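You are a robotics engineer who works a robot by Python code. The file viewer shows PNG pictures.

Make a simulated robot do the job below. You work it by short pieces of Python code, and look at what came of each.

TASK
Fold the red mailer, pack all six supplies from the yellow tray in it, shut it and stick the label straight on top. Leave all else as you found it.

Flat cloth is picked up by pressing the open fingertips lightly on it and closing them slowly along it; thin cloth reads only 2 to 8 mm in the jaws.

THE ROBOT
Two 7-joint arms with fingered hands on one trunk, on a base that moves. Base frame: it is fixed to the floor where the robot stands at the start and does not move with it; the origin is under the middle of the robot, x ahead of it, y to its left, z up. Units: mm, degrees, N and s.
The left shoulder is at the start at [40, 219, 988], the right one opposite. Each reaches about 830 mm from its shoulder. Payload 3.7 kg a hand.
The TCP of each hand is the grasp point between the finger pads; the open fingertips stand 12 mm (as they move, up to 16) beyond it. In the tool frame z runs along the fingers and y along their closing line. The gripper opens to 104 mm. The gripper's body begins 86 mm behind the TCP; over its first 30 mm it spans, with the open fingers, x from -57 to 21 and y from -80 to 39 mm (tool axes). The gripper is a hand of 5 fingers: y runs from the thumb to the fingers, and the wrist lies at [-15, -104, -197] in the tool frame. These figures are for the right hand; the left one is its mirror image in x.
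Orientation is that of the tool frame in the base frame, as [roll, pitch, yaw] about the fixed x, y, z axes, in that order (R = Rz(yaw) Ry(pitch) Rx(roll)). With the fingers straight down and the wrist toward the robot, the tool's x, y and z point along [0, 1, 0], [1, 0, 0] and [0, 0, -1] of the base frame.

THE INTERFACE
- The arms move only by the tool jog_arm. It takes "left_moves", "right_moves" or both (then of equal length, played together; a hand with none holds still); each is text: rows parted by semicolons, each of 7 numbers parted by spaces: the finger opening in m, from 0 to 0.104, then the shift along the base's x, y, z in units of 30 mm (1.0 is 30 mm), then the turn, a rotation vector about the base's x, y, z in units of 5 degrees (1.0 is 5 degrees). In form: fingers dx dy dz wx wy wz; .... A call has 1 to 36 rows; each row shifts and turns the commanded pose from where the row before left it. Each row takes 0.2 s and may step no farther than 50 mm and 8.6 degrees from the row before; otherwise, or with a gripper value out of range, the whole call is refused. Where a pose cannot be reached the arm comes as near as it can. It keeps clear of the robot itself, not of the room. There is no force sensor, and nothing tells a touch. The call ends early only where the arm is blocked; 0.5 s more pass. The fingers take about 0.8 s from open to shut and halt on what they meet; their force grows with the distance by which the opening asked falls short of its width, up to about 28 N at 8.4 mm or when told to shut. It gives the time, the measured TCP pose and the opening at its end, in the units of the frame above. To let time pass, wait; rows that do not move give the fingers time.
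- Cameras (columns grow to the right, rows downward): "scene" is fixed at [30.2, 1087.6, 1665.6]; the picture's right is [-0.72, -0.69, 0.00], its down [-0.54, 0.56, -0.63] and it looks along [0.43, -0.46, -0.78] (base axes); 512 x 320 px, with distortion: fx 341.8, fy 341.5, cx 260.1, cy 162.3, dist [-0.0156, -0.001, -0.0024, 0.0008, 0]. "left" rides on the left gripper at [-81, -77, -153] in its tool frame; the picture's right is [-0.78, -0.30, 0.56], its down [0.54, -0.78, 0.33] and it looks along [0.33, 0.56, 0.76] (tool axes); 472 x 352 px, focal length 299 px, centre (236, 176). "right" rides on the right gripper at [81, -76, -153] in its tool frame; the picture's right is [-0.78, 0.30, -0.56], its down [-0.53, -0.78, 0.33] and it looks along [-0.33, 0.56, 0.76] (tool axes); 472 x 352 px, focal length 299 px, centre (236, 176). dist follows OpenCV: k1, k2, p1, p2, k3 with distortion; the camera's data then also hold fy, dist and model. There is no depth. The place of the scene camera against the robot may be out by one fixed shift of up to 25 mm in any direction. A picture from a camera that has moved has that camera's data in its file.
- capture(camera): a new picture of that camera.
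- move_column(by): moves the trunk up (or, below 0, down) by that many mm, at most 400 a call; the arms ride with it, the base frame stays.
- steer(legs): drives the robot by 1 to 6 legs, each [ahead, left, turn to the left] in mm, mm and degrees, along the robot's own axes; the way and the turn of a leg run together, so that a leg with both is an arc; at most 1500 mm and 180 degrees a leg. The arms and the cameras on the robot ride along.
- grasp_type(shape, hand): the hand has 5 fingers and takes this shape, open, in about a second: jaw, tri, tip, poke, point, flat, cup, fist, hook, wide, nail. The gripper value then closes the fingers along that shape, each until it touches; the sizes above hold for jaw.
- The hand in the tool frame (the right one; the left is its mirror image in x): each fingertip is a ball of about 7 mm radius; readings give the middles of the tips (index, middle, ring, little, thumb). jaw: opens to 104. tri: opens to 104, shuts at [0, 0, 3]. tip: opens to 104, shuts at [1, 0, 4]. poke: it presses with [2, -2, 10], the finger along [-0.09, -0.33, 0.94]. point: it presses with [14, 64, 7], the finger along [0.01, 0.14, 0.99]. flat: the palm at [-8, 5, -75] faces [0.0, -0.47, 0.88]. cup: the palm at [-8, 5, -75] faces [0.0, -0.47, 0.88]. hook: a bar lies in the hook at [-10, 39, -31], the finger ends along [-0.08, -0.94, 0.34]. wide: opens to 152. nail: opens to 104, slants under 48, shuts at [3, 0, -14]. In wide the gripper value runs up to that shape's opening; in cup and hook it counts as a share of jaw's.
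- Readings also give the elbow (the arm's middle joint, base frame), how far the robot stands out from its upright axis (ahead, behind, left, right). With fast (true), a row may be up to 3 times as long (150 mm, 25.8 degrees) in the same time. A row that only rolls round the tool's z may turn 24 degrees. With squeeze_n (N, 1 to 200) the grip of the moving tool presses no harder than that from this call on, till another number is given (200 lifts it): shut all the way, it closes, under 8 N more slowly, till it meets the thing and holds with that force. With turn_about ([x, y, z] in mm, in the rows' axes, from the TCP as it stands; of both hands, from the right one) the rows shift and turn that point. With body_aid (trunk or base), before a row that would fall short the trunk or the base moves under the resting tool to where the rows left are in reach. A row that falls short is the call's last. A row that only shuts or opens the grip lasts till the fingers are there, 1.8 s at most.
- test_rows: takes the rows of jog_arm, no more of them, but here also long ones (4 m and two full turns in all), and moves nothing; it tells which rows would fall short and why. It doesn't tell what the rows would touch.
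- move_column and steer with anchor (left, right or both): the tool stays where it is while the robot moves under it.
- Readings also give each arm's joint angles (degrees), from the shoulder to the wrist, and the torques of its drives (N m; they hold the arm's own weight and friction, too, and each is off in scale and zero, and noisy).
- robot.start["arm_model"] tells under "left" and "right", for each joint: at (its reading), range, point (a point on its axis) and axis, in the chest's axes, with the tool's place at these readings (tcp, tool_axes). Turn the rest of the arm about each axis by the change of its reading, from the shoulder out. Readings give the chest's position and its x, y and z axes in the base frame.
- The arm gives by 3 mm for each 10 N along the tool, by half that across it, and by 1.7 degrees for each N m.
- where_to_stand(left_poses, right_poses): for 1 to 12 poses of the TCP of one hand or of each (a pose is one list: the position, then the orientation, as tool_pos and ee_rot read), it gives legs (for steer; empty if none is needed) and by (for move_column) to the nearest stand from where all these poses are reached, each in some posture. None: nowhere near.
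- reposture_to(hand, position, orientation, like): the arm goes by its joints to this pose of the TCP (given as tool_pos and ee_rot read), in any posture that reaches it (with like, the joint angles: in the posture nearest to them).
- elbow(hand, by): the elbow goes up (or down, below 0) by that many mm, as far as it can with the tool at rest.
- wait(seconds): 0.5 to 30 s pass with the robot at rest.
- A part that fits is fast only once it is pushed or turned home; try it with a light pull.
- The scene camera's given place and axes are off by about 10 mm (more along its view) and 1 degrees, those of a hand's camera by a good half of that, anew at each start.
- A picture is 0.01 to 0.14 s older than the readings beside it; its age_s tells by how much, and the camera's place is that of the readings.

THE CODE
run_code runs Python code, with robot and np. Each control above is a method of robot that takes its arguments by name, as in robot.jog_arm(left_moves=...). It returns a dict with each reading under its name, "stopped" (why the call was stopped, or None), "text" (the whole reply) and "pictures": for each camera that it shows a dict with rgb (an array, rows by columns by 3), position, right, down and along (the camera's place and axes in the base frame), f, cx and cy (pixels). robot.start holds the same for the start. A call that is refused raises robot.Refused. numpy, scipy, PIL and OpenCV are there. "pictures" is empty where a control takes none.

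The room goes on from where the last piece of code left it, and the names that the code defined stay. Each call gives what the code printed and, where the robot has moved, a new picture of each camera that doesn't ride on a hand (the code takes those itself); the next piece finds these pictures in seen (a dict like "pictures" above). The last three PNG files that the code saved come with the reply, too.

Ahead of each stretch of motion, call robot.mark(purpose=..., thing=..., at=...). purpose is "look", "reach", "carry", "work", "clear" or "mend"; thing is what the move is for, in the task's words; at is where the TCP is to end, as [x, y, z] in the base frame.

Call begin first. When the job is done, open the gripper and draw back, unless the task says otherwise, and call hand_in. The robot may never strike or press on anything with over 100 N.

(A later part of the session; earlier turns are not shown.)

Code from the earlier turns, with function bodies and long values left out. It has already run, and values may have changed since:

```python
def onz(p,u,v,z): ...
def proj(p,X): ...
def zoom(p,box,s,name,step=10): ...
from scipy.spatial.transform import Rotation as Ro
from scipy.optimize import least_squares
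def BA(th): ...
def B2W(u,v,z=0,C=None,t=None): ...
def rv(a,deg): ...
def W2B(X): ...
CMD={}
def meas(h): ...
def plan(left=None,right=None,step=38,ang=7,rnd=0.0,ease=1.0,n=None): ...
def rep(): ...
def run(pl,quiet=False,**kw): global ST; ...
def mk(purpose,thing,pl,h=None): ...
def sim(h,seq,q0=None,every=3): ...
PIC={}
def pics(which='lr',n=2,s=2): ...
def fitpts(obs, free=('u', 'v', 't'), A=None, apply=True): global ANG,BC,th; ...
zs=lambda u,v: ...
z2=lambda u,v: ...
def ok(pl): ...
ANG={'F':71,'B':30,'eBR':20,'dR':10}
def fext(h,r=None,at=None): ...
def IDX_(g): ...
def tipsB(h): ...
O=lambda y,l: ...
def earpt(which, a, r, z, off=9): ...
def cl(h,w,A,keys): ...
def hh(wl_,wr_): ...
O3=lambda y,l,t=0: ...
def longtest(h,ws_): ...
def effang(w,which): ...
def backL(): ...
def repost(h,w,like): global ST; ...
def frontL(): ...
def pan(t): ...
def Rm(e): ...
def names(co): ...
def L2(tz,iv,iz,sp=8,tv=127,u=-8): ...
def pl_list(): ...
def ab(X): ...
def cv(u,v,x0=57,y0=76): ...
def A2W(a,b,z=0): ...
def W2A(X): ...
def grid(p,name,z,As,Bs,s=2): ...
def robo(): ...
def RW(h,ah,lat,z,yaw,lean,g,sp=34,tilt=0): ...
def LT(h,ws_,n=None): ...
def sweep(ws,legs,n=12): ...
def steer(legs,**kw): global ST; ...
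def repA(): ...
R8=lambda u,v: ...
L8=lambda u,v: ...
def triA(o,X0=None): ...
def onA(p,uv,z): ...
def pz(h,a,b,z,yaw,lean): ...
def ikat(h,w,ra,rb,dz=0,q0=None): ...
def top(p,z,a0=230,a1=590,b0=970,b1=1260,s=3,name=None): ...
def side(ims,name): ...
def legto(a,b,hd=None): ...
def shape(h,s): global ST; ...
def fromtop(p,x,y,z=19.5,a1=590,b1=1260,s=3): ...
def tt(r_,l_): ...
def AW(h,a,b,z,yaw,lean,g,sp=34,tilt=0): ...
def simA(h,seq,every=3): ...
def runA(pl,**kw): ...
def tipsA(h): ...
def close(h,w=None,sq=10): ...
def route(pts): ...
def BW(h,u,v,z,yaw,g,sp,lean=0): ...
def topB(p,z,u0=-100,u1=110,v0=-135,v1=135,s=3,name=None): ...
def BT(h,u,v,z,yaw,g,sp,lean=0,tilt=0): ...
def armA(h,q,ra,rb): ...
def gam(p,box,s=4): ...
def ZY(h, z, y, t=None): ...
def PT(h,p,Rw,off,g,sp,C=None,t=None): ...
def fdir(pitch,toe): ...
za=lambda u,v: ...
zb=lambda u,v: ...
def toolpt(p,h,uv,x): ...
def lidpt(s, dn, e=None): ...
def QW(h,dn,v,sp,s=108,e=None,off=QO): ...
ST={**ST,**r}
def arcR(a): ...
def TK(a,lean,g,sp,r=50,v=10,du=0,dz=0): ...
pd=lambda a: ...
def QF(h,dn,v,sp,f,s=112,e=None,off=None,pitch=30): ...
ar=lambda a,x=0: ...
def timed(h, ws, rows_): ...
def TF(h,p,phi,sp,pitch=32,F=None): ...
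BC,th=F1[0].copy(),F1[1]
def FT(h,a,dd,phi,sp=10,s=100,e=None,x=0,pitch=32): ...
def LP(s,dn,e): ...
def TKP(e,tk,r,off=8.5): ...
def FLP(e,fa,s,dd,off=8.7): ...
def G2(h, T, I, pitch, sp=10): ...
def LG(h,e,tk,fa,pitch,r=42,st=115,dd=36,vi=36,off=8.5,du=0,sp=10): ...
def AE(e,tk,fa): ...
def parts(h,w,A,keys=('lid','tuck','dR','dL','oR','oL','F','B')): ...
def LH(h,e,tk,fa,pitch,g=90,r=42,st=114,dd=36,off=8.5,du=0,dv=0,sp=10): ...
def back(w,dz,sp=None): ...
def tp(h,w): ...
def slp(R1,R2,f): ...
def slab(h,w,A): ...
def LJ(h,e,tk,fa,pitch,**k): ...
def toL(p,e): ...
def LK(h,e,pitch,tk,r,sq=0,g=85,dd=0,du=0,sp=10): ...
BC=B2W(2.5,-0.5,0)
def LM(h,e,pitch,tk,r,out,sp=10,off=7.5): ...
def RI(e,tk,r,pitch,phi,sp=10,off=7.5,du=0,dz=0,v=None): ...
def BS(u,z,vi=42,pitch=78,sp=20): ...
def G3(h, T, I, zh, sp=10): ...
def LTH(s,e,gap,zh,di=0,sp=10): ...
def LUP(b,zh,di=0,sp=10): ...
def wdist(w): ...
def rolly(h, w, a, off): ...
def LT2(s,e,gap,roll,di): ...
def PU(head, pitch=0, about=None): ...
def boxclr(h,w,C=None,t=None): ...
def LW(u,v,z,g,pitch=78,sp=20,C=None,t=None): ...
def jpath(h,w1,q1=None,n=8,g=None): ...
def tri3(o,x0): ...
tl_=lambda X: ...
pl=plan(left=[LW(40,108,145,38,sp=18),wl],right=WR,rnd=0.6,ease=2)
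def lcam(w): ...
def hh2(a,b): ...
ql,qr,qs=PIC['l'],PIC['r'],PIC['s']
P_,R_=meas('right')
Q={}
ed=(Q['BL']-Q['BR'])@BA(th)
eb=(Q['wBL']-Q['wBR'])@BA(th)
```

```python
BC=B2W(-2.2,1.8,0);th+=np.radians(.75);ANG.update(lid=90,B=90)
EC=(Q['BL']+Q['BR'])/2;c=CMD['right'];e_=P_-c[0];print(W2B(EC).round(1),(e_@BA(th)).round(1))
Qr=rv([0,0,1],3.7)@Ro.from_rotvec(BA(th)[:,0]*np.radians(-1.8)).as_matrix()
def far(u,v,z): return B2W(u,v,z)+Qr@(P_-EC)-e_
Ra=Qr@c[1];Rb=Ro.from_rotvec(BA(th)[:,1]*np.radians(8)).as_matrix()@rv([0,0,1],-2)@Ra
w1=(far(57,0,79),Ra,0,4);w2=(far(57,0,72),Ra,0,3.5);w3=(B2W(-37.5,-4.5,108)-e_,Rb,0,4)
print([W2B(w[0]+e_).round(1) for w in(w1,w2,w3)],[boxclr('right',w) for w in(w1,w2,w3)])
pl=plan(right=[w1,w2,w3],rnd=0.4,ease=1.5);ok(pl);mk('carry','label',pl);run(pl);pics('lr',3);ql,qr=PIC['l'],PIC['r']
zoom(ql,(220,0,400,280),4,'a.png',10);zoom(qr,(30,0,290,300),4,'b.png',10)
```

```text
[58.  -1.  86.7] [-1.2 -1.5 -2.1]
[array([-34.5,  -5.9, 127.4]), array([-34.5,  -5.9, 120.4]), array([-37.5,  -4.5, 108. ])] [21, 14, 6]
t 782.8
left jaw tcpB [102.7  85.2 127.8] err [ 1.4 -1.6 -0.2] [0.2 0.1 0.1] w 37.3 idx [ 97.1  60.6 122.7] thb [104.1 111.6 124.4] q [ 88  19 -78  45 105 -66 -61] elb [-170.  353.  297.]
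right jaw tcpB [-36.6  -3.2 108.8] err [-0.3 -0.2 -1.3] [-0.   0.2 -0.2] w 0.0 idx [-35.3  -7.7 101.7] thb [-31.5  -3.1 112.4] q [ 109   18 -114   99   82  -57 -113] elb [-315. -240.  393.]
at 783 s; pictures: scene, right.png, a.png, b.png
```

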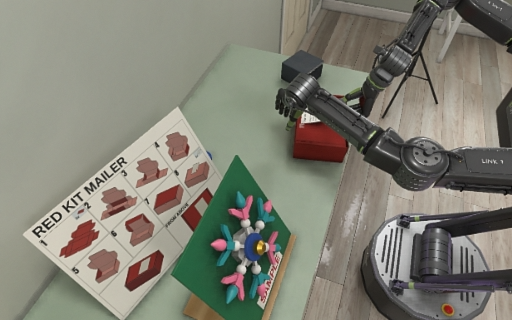

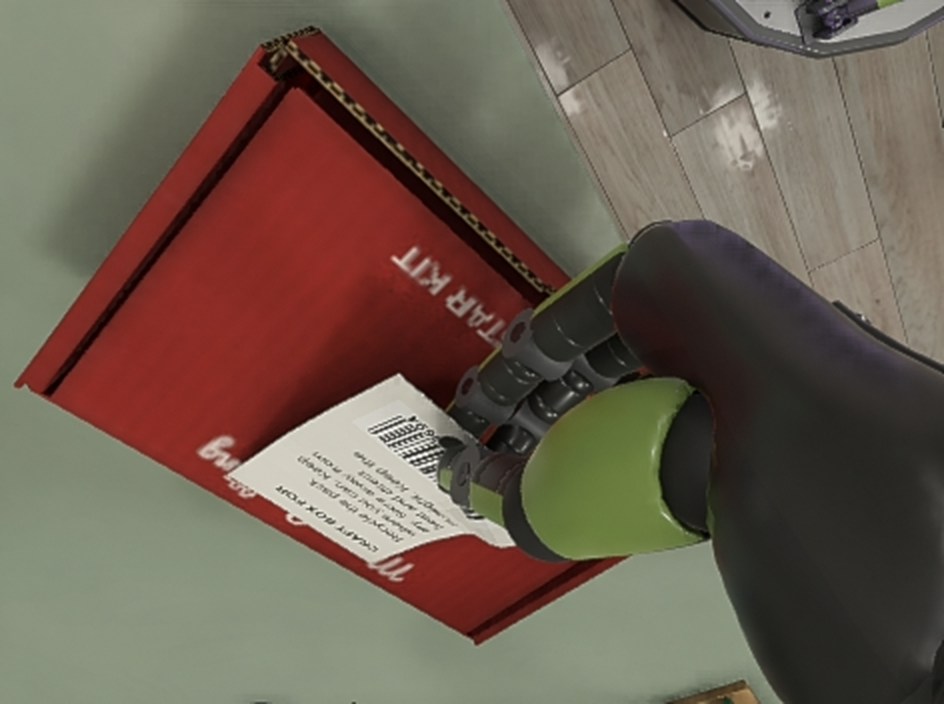

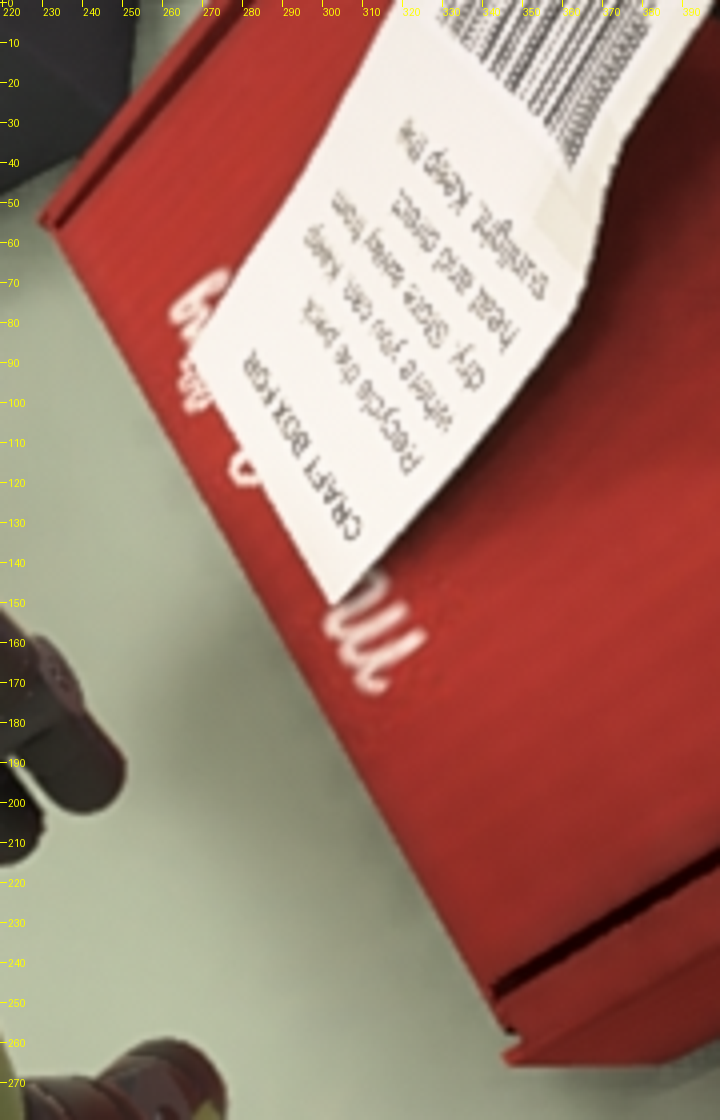

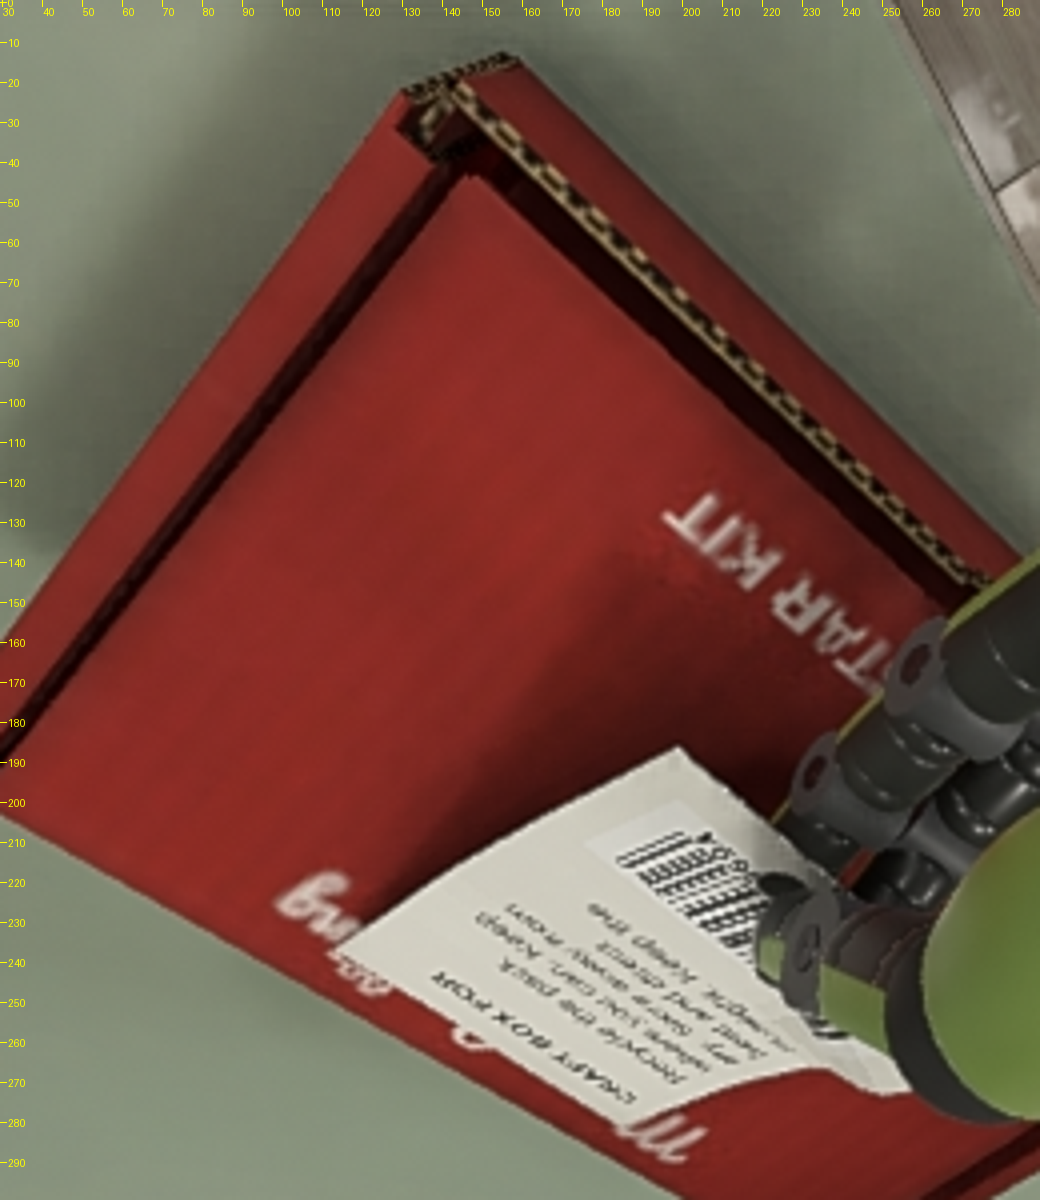

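```python
for k,o,x0 in(('BL',[(ql,(302.5,150.7)),(qr,(185,280.5))],(57,38,73)),('BR',[(ql,(266.5,88.5)),(qr,(113,237.3))],(57,-38,73)),('lidBR',[(ql,(233.5,58)),(qr,z2(50,395))],(79,-107,72)),('wBL',[(ql,(345.5,265)),(qr,z2(476,644))],(79,118,72))):
    X,r_=tri3(o,B2W(*x0));Q[k]=X;print(k,W2B(X).round(1),r_,[W2B(onz(p,*uv,BC[2]+73)).round(1) for p,uv in o])
im1=topB(ql,73,-100,100,-130,130,s=3);im2=topB(qr,73,-100,100,-130,130,s=3);side([im1,im2],'a.png')
```

```text
BL [63.7 34.5 73.9] [-0.5  0.   0.5 -0.3] [array([63.7, 34.2, 73. ]), array([65.5, 35.1, 73. ])]
BR [ 63.  -41.5  73.2] [-1.1  0.   0.8 -0.6] [array([ 62.2, -40.7,  73. ]), array([ 64.2, -41.6,  73. ])]
lidBR [  75.5 -110.    71.7] [ 0.  0. -0.  0.] [array([  75. , -108.2,   73. ]), array([  74. , -109.9,   73. ])]
wBL [ 78.9 118.2  71.7] [-0.4  0.   0.6 -0.3] [array([ 78.1, 118.6,  73. ]), array([ 78.3, 116.6,  73. ])]
at 783 s; pictures: a.png
```

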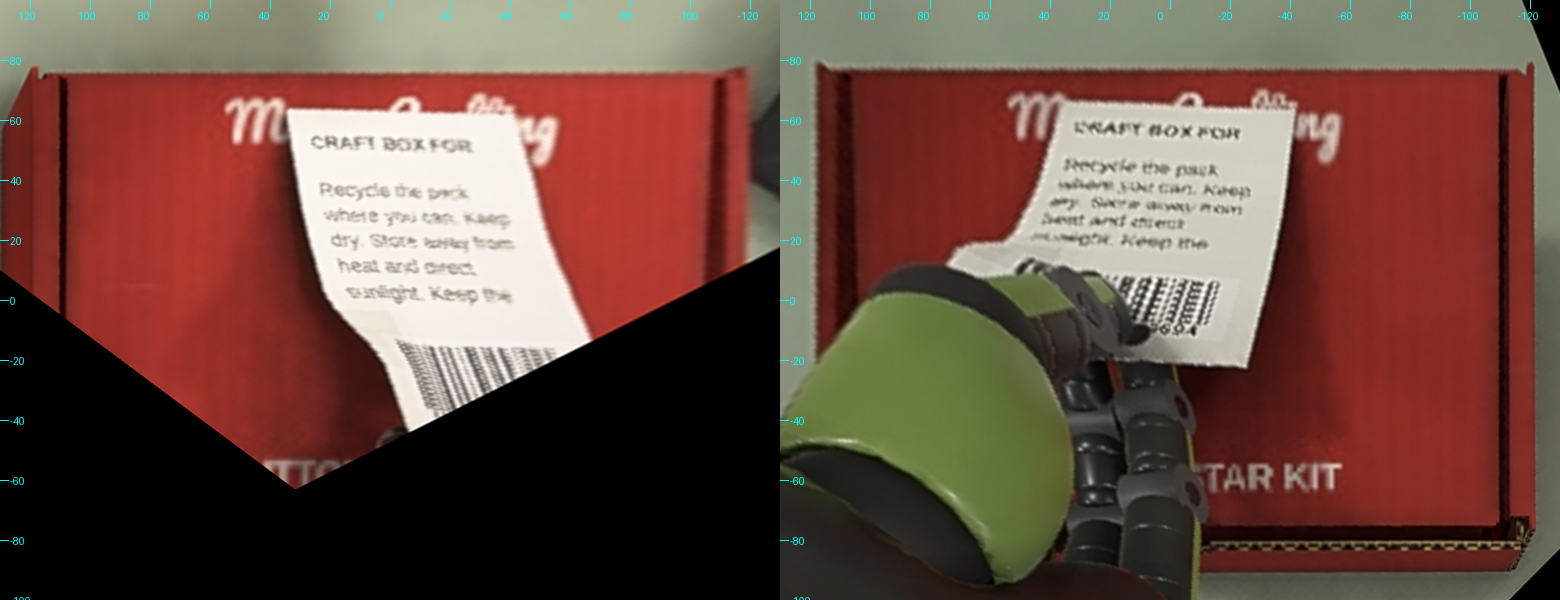

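```python
def LPz(u,z,hv=24,pitch=78,sp=14,vc=-1): return G2('left',(u,-(vc+hv),z),(u,hv-vc,z),pitch,sp)
c=CMD['right'];WR=[(c[0]+BA(th)@[-5.5,2.3,0],c[1],0,10),(c[0]+BA(th)@[-5.6,2.3,0],c[1],0,10)]
WL=[LPz(62,112,26,vc=14),LPz(49,92,24),LPz(47,76,24)]
print([tp('left',w) for w in WL],[round(w[2],1) for w in WL])
pl=plan(left=timed('left',WL,[3.2,2,3]),right=timed('right',WR,[2.5,5.7]),rnd=0.4)
print([hh2(a,b) for a,b in zip(pl['left'],pl['right'])],[boxclr('right',w) for w in pl['right']]);sim('left',pl['left']);ok(pl)
mk('work','label',pl,'left');run(pl);print(fext('left').round(1));pics('lr',2);ql,qr=PIC['l'],PIC['r']
im1=topB(ql,73,-100,100,-130,130,s=3);im2=topB(qr,73,-100,100,-130,130,s=3);side([im1,im2],'a.png')
```

```text
[[[62.0, -12.0, 112.0], [62.0, 40.0, 112.0]], [[49.0, -25.0, 92.0], [49.0, 23.0, 92.0]], [[47.0, -25.0, 76.0], [47.0, 23.0, 76.0]]] [np.float64(36.6), np.float64(32.6), np.float64(32.6)]
[109, 97, 87, 66, 55, 44, 40, 38, 37, 36] [6, 6, 6, 6, 6, 6, 6, 6, 6, 6]
   0 [ 85  20 -71  48  98 -67 -57] e0 elb [-168.  350.  281.] wr [ 69. 182. 322.]
   3 [ 80  17 -67  59  84 -63 -39] e0 elb [-170.  336.  254.] wr [ 28. 126. 306.]
   6 [ 76  16 -66  62  79 -61 -35] e0 elb [-174.  331.  235.] wr [ 12. 109. 283.]
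   9 [ 74  16 -65  62  78 -61 -35] e0 elb [-176.  331.  226.] wr [ 10. 109. 271.]
t 785.3
left jaw tcpB [50.6 -1.4 85.4] err [ 1.2 -0.3  5.8] [0.2 0.  0.1] w 34.1 idx [ 48.  -26.8  81.7] thb [49.4 23.3 81.4] q [ 85  17 -85  62  94 -51 -34] elb [-170.  342.  275.]
right jaw tcpB [-40.2  -0.3 109. ] err [ 1.7  0.4 -1.1] [-0.1  0.   0. ] w 0.0 idx [-38.9  -4.9 101.9] thb [-35.1  -0.2 112.6] q [ 109   18 -114  100   81  -57 -112] elb [-313. -240.  392.]
[-1.4  0.9  8.2]
at 785 s; pictures: scene, left.png, right.png, a.png
```

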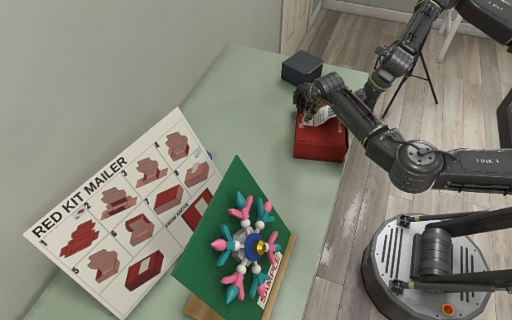

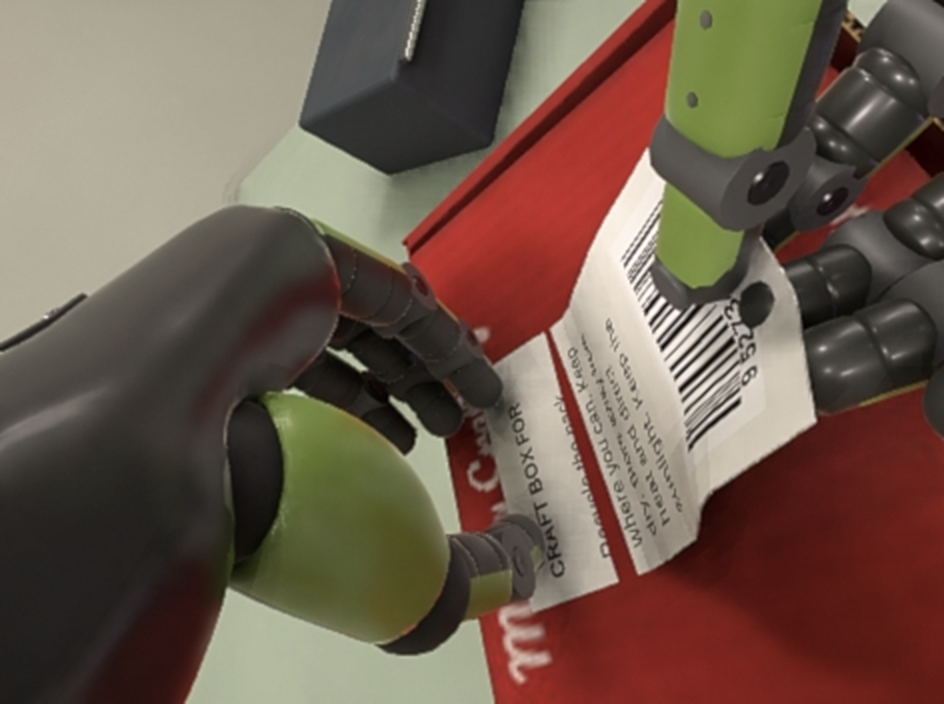

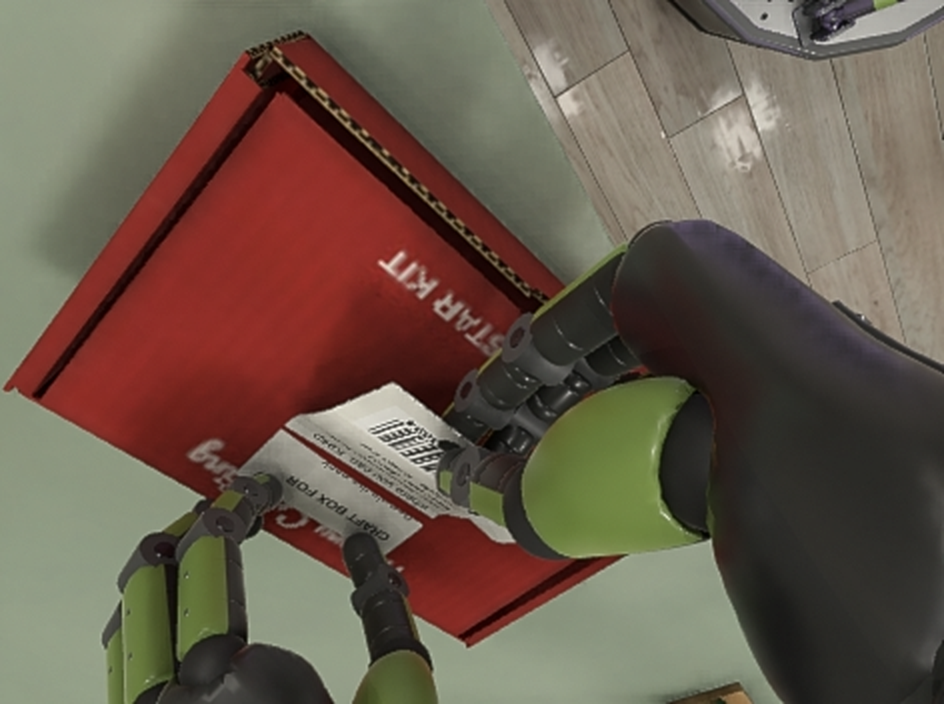

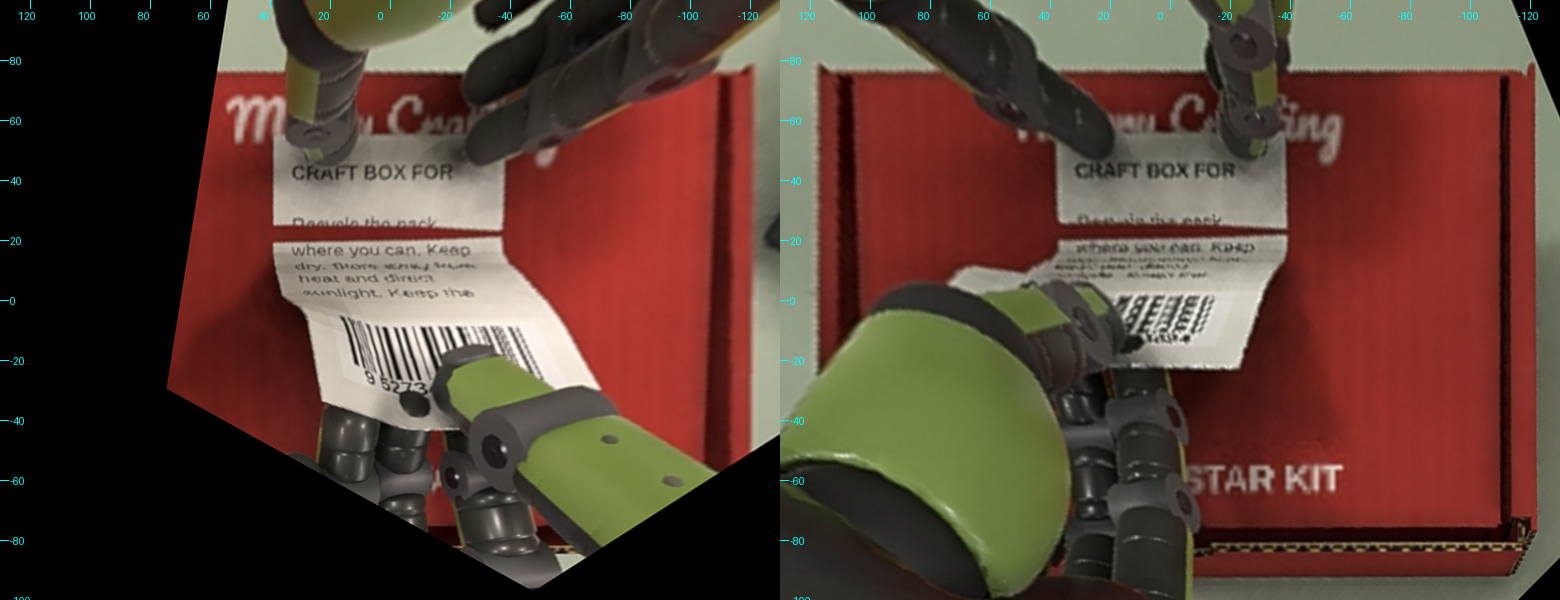

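```python
c=CMD['right'];B_=BA(th)
WR=[(c[0]+B_@[0,0,4],c[1],14,2.2),(c[0]+B_@[-24,0,9],c[1],18,9),(c[0]+B_@[-60,-12,26],c[1],24,18),(c[0]+B_@[-112,-62,62],c[1],40,26)]
pl=plan(right=WR,rnd=0.35);print([boxclr('right',w) for w in pl['right']],[round(w[2]) for w in pl['right']]);sim('right',pl['right']);ok(pl)
mk('clear','label',pl);run(pl,squeeze_n=200);print(fext('left').round(1));pics('lr',2);ql,qr=PIC['l'],PIC['r']
im1=topB(ql,73,-100,100,-130,130,s=3);im2=topB(qr,73,-100,100,-130,130,s=3);side([im1,im2],'a.png')
```

```text
[6, 7, 8, 13, 18, 27, 37, 52, 70, 89, 99] [4, 11, 15, 16, 18, 20, 23, 27, 32, 37, 40]
   0 [ 100   21 -103  100   75  -67 -114] e0 elb [-309. -255.  347.] wr [-168.   -3.  296.]
   3 [  94   23  -95  104   71  -74 -114] e0 elb [-312. -265.  322.] wr [-182.   -3.  302.]
   6 [  97   28  -95  113   72  -76 -109] e0 elb [-327. -286.  335.] wr [-222.  -13.  319.]
   9 [ 103   39  -93  125   78  -78 -109] e0 elb [-373. -332.  356.] wr [-271.  -57.  351.]
   10 [ 104   41  -93  127   79  -79 -110] e0 elb [-383. -340.  359.] wr [-280.  -65.  357.]
t 788.7
left jaw tcpB [48.5 -3.1 85.3] err [-0.9 -2.   5.7] [0.4 0.2 0.2] w 34.9 idx [ 45.9 -28.4  81.5] thb [46.3 21.6 81.3] q [ 85  17 -85  61  94 -51 -34] elb [-170.  337.  276.]
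right jaw tcpB [-153.9  -63.9  170.9] err [ 0.  -1.2 -1.2] [-0.1  0.1 -0.2] w 38.8 idx [-162.9  -70.7  144.8] thb [-138.4  -63.1  193. ] q [ 122   38 -114  127   85  -62 -108] elb [-401. -319.  436.]
[-4.7  1.1  8.6]
at 790 s; pictures: scene, left.png, right.png, a.png
```

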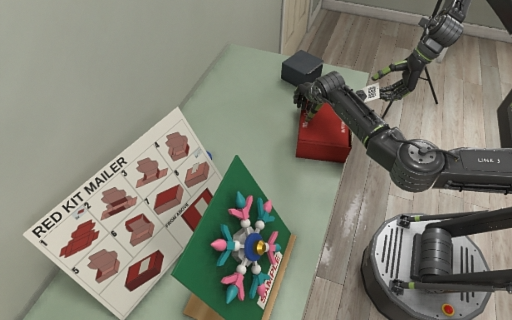

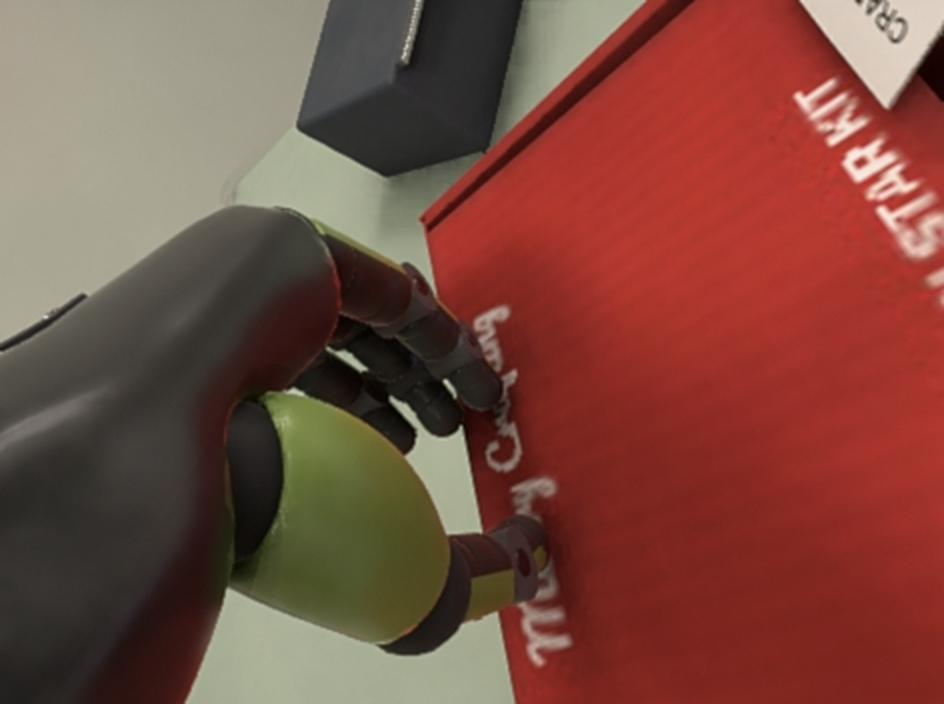

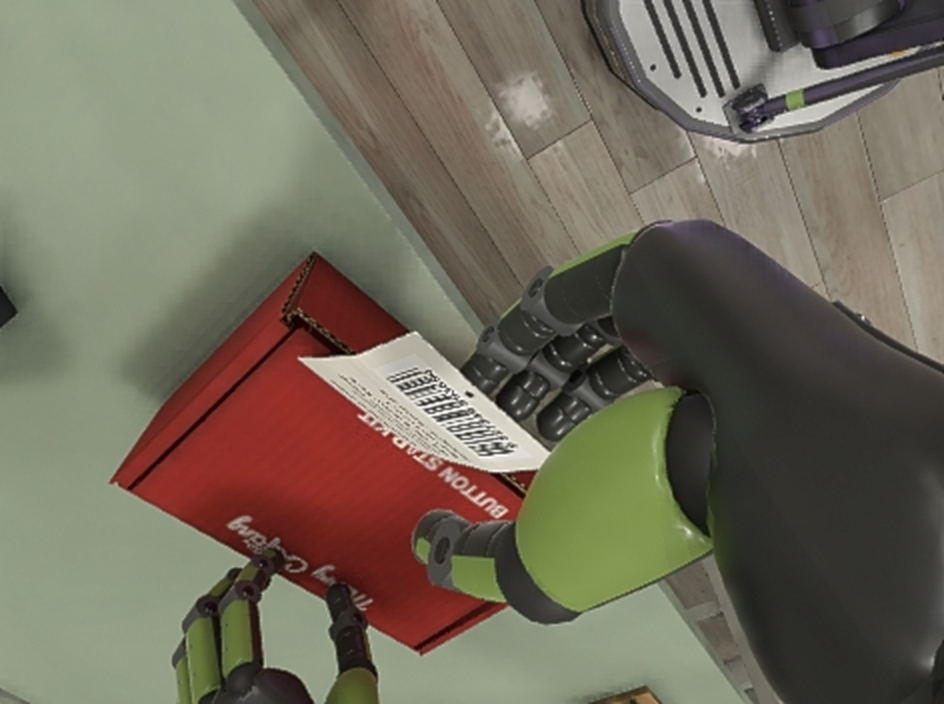

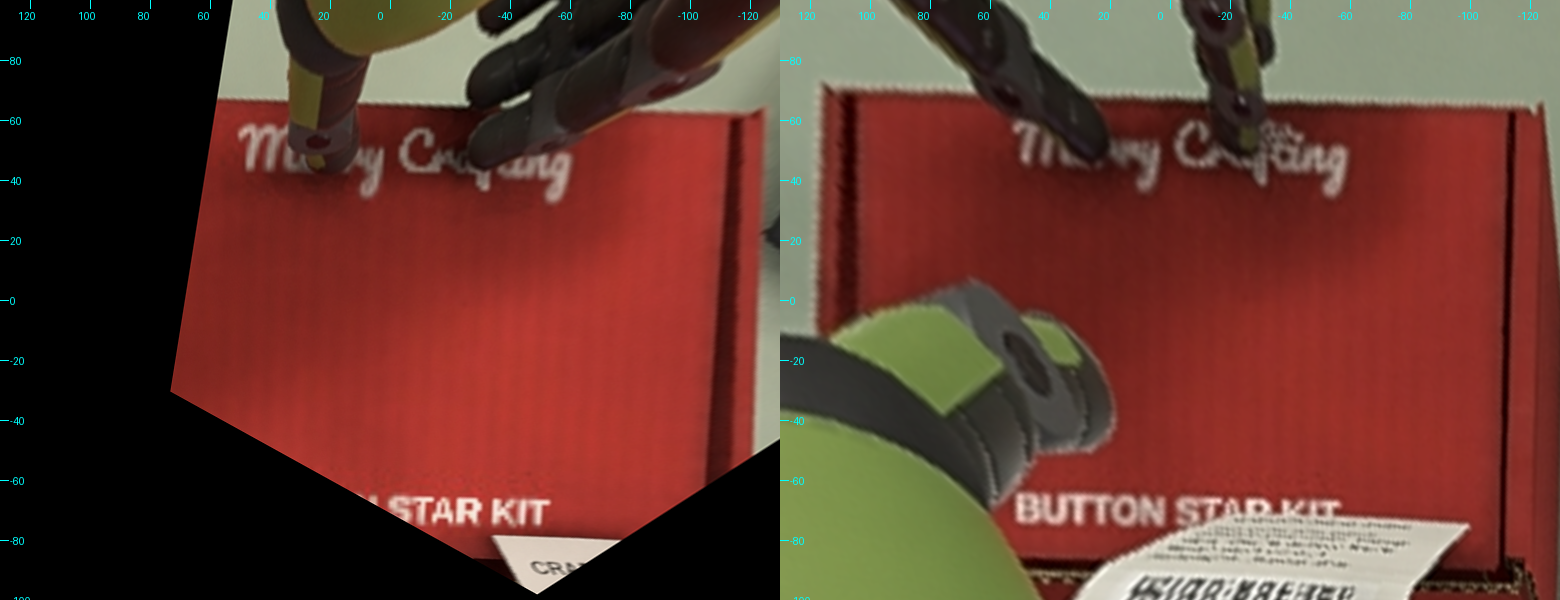

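```python
pics('lrs',3);ql,qr,qs=PIC['l'],PIC['r'],PIC['s'];print(ST['right_fingertips'])
zoom(qr,(135,150,295,260),7,'a.png',10);zoom(qs,(280,60,410,170),8,'b.png',10)
```

```text
[[6.4, 27.5, 3.7], [-11.0, 27.1, 4.0], [-26.4, 27.4, 0.5], [-43.1, 30.3, -12.3], [0.3, -26.8, 3.3]]
at 790 s; pictures: scene.png, a.png, b.png
```

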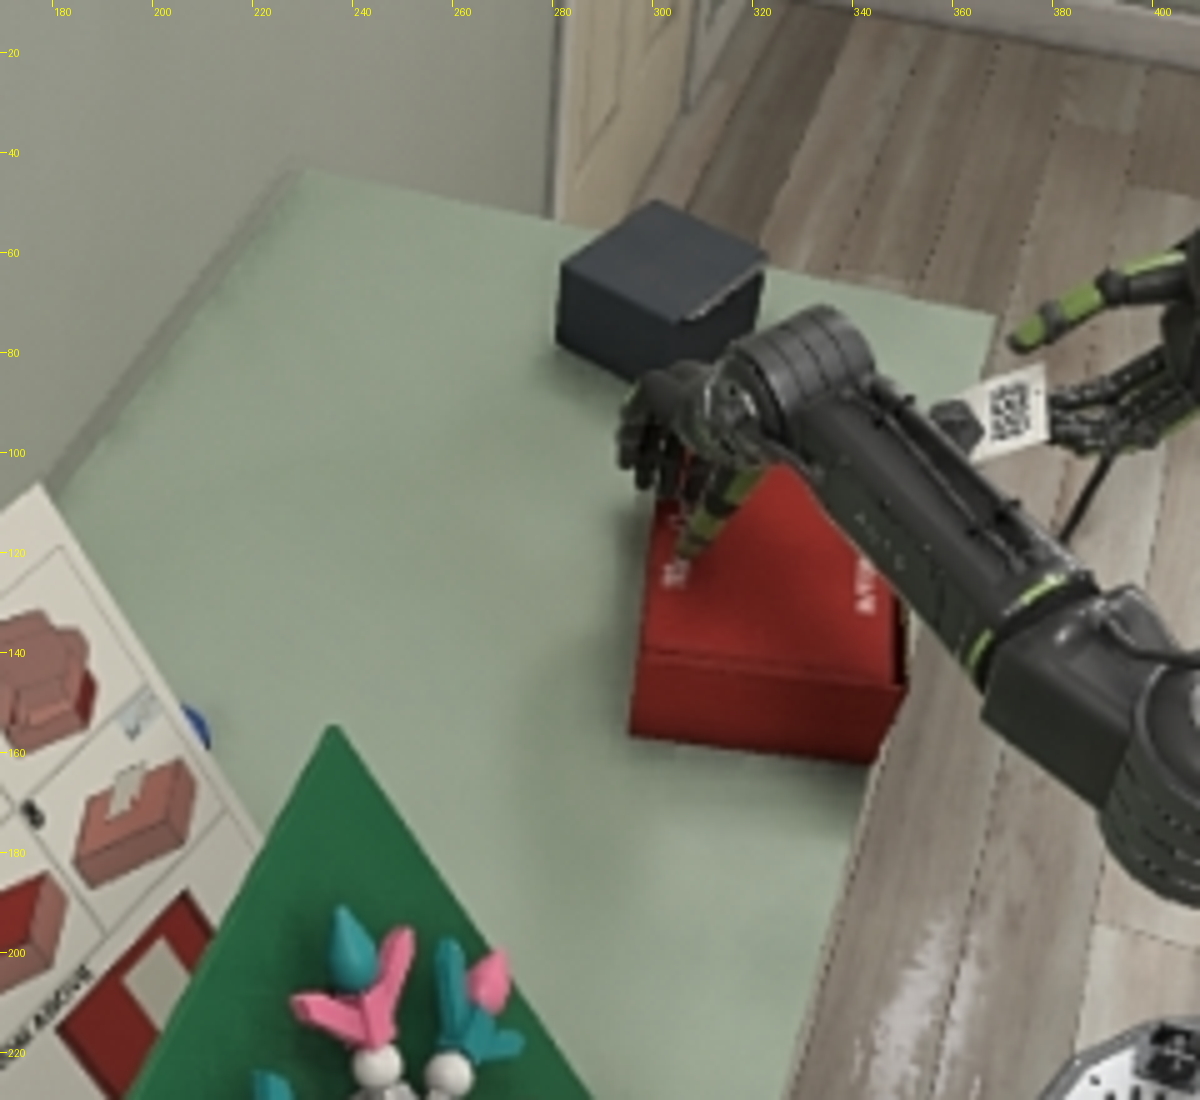

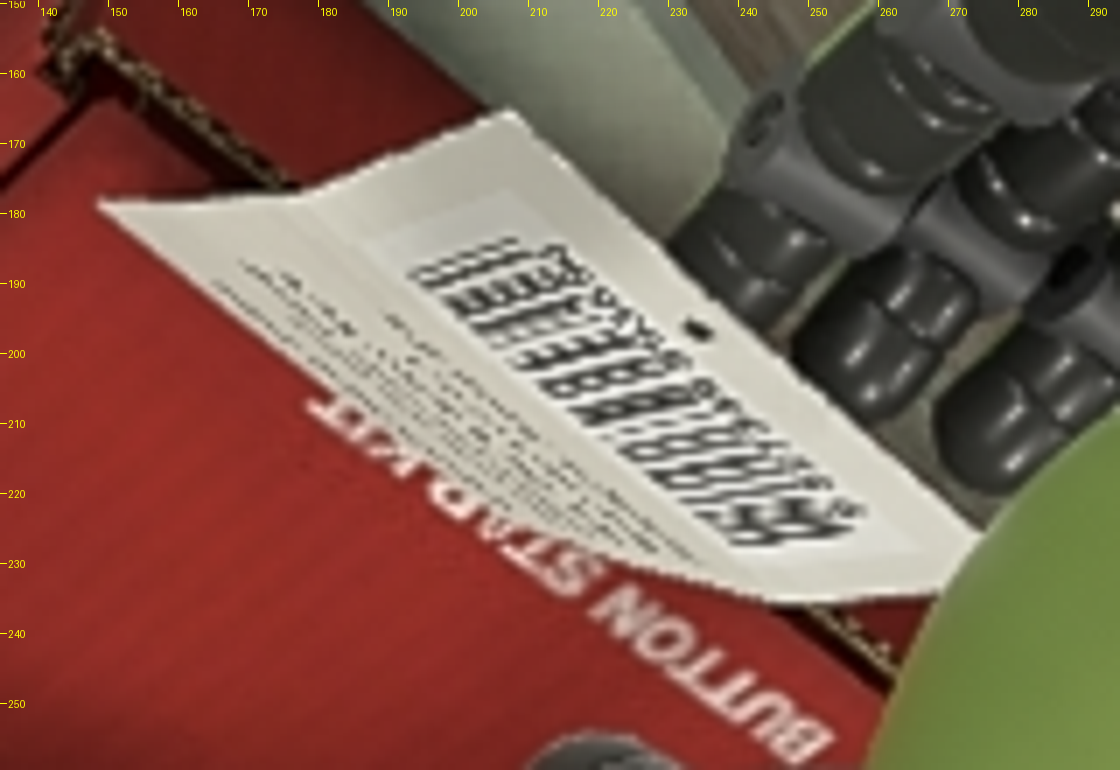

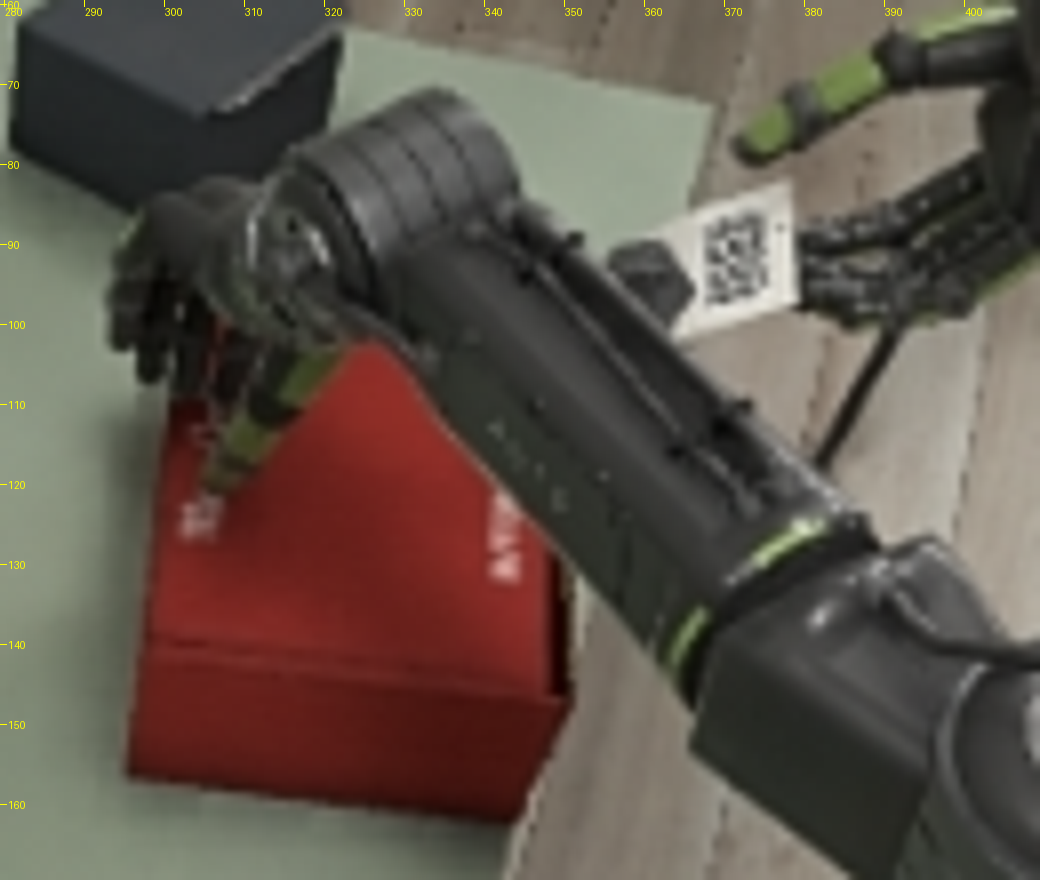

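```python
P_,R_=meas('right');tl_=lambda X:(R_.T@(X-P_)).round(1)
# label model: near tile pose in the tool frame + two hinges
def labpts(x):
    o=np.array(x[:3]);Rl=Ro.from_rotvec(np.radians(x[3:6])).as_matrix();pts={};p=np.zeros(3);a=0
    for i,b in enumerate((0,x[6],x[7],None)):
        for s_,n in((38,'R'),(-38,'L')): pts[f'{n}{i}']=o+Rl@(p+[s_,0,0])
        if b is not None: a+=np.radians(b);p=p+38*np.array([0,np.sin(a),np.cos(a)])
    return pts
ob=[(qr,'R0',(206.5,165)),(qs,'R0',(378.3,82.2)),(qs,'L0',(379.5,97.3)),(qr,'L3',(218,229)),(ql,'L3',z2(888,108)),(qr,'R3',(148.5,178.3)),(qr,'R1',(177,177.3)),(qr,'L1',(247,235.7))]
s_=least_squares(lambda x:np.concatenate([proj(p,P_+R_@labpts(x)[k])-uv for p,k,uv in ob]),[0,20,-4,0,0,0,15,4],loss='soft_l1');LX=s_.x;print(LX.round(1),s_.fun.round(1))
for k,v in labpts(LX).items(): print(k,v.round(1),W2B(P_+R_@v).round(1))
obs=[(qr,k,z2(*uv)) for k,uv in[((-79,-118,-1),(314,252)),((79,-118,72),(110,483)),((79,118,72),(422,654)),((-75,-107,72),(299,328))]]
obs+=[(ql,k,z2(*uv)) for k,uv in[((79,-118,72),(420,217))]]
obs+=[(qs,k,zs(*uv)) for k,uv in[((79,118,-1),(629,735)),((-79,118,-1),(875,763))]]
fitpts(obs,free=('u','v','t'),apply=True);print(W2A(BC),[W2A(B2W(u,v)).round() for u,v in((-78,118),(-78,-118))]);rep()
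```

```text
[-3.5 18.1 -0.9 -3.7  6.9  5.  -7.8 38.2] [  0.1  -0.2  -0.6  -0.3  -0.5  -0.6 -11.1  -0.9   0.3  -0.    0.2   3.
   0.5  -0.2  -0.3   0.3]
R0 [34.1 21.3 -5.5] [-165.3  -98.9  154.1]
L0 [-41.1  15.    3.7] [-161.8  -23.   156.8]
R1 [38.5 23.9 32.1] [-133.1  -99.7  133.9]
L1 [-36.7  17.6  41.4] [-129.5  -23.8  136.7]
R2 [43.3 21.3 69.7] [ -98.5 -100.8  118.4]
L2 [-31.8  15.1  79. ] [-94.9 -24.9 121.1]
R3 [ 45.4  42.7 101.1] [ -80.8 -100.4   84.7]
L3 [-29.8  36.4 110.4] [-77.2 -24.5  87.5]
{'u': np.float64(-10.7), 'v': np.float64(-4.0), 't': np.float64(-1.3)} res [ 1.2 -3.2  0.3 -0.5 -1.7 -1.1 -0.4  0.1 -0.3  3.3 -0.3  0.2  0.6  0.3]
pose [425.6 356.1 851.5] 34.87
[102.0569022  154.34263739   0.97951052] [array([  3., 255.,   1.]), array([48., 24.,  1.])]
left jaw tcpB [59.1  2.3 85.3] err [-0.8 -2.   5.7] [0.4 0.2 0.2] w 34.9 idx [ 57.1 -23.1  81.5] thb [56.4 26.9 81.3] q [ 85  17 -85  61  94 -51 -34] elb [-167.  338.  276.]
right jaw tcpB [-141.8  -63.   170.9] err [ 0.1 -1.2 -1.2] [-0.1  0.1 -0.2] w 38.8 idx [-150.7  -70.   144.8] thb [-126.3  -61.9  193. ] q [ 122   38 -114  127   85  -62 -108] elb [-384. -324.  436.]
at 790 s; pictures: none, as the robot has not moved
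```

```python
ob2=[o for o in ob if not(o[0] is qr and o[1]=='L3')]
s_=least_squares(lambda x:np.r_[np.concatenate([proj(p,P_+R_@labpts(x)[k])-uv for p,k,uv in ob2]),(x[7]-x[6]*.27)*.3],[0,20,-4,0,0,0,15,4],loss='soft_l1');LX=s_.x;print(LX.round(1),s_.fun.round(1))
for k,v in labpts(LX).items(): print(k,v.round(1),W2B(P_+R_@v).round(1),proj(qr,P_+R_@v).round(1))
print((BA(th).T@R_).round(2))
```

```text
[-2.9 16.8 -3.2 -3.7  7.5  4.3 11.8  3.3] [ 0.4 -0.1  0.1 -1.2  0.  -1.2  0.2  0.3 -0.8  0.  -0.1 -0.2 -0.1  0.2
  0. ]
R0 [34.6 19.4 -8.3] [-153.9  -99.1  156.9] [206.9 164.9]
L0 [-40.5  14.1   1.8] [-151.8  -23.2  158.5] [281.9 233.3]
R1 [39.5 22.1 29.3] [-121.7  -99.6  136.8] [176.9 177.1]
L1 [-35.7  16.8  39.4] [-119.6  -23.7  138.3] [246.9 235.9]
R2 [43.6 32.4 65.7] [-94.3 -99.9 110.5] [159.5 178.8]
L2 [-31.5  27.1  75.7] [-92.2 -23.9 112. ] [223.3 230.6]
R3 [ 47.5  44.9 101.4] [ -68.5 -100.    82.6] [147.7 178.3]
L3 [-27.6  39.5 111.4] [-66.4 -24.1  84.1] [205.8 224.6]
[[ 0.12 -0.47  0.87]
 [-0.99 -0.04  0.12]
 [-0.02 -0.88 -0.47]]
at 790 s; pictures: none, as the robot has not moved
```

```python
def LY(u,v,z,g,yaw=90,pitch=88,sp=16):
    return (B2W(u,v,z),rv([0,0,1],-(yaw-90))@ZY('left',fdir(pitch,0),(0,1,0)),g,sp)
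H1=np.array([-4.5,-9.6,30.2]);c=CMD['right'];eR=P_-c[0];R00=rv([0,0,1],.5)@Ro.from_rotvec(BA(th)[:,0]*np.radians(-1.2)).as_matrix()@c[1]
def RH(u,v,z,pitch,g=10,sp=10,R0_=None):
    # hinge 1 of the label at (u,v,z); hand pitched
    Rw=Ro.from_rotvec(BA(th)[:,1]*np.radians(pitch-28)).as_matrix()@(R00 if R0_ is None else R0_);return (B2W(u,v,z)-Rw@(IDX_(g)+H1)-eR,Rw,g,sp)
WR=[RH(-85,-44,144,28,24,18),RH(-20,-8,141,29,10,18),RH(3,0,135,30,10,12)]
WL=[(CMD['left'][0]+[0,0,20],CMD['left'][1],CMD['left'][2],10),LY(82,95,132,30,108,85,20)]
pl=plan(left=WL,right=WR,rnd=0.5,ease=1.5)
print([hh2(a,b) for a,b in zip(pl['left'],pl['right'])],[boxclr('right',w) for w in pl['right']]);sim('right',pl['right']);sim('left',pl['left'])
for al in(40,46,52):
    w=RH(-19,0,73.3,al)
    for lu,yaw in((0,110),(0,120),(4,115)):
        l_=LY(lu,0,83,10,yaw,90);print(al,lu,yaw,boxclr('right',w),hh2(l_,w),tp('left',l_),tp('right',w),round(wdist(l_)))
ok(pl)
```

```text
[113, 105, 100, 105, 96, 89, 85, 84, 82, 82] [87, 80, 75, 70, 65, 59, 55, 53, 51, 50]
   0 [ 111   39 -101  125   81  -72 -109] e0 elb [-367. -335.  389.] wr [-261.  -63.  357.]
   3 [ 103   32  -95  115   78  -77 -114] e0 elb [-332. -308.  361.] wr [-218.  -37.  353.]
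   6 [ 100   25  -94  103   78  -76 -118] e0 elb [-305. -274.  353.] wr [-172.  -13.  348.]
   9 [  99   21  -93   96   79  -76 -122] e0 elb [-293. -256.  347.] wr [-144.   -3.  345.]
   0 [ 81  17 -78  61  89 -54 -35] e0 elb [-170.  338.  259.] wr [ 18. 113. 274.]
   3 [ 79  16 -67  58  86 -63 -42] e0 elb [-171.  334.  250.] wr [ 31. 126. 296.]
   6 [ 81  13 -60  42  94 -78 -66] e0 elb [-168.  320.  267.] wr [ 78. 169. 317.]
   9 [ 89   4 -56  13  94 -91 -90] e0 elb [-171.  269.  310.] wr [112. 195. 330.]
40 0 110 0 12 [[-9.7, -9.2, 79.5], [4.4, 12.2, 80.5]] [[-47.5, -7.5, 86.5], [-33.0, -0.1, 106.4]] 580
40 0 120 0 8 [[-11.2, -7.4, 79.5], [6.5, 11.3, 80.5]] [[-47.5, -7.5, 86.5], [-33.0, -0.1, 106.4]] 598
40 4 115 0 13 [[-6.5, -8.3, 79.5], [9.5, 11.8, 80.5]] [[-47.5, -7.5, 86.5], [-33.0, -0.1, 106.4]] 593
46 0 110 7 9 [[-9.7, -9.2, 79.5], [4.4, 12.2, 80.5]] [[-46.1, -7.5, 89.4], [-29.6, -0.1, 107.7]] 580
46 0 120 7 6 [[-11.2, -7.4, 79.5], [6.5, 11.3, 80.5]] [[-46.1, -7.5, 89.4], [-29.6, -0.1, 107.7]] 598
46 4 115 7 11 [[-6.5, -8.3, 79.5], [9.5, 11.8, 80.5]] [[-46.1, -7.5, 89.4], [-29.6, -0.1, 107.7]] 593
52 0 110 11 1 [[-9.7, -9.2, 79.5], [4.4, 12.2, 80.5]] [[-44.4, -7.5, 92.1], [-26.1, -0.1, 108.6]] 580
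52 0 120 11 -2 [[-11.2, -7.4, 79.5], [6.5, 11.3, 80.5]] [[-44.4, -7.5, 92.1], [-26.1, -0.1, 108.6]] 598
52 4 115 11 3 [[-6.5, -8.3, 79.5], [9.5, 11.8, 80.5]] [[-44.4, -7.5, 92.1], [-26.1, -0.1, 108.6]] 593
at 790 s; pictures: scene
```

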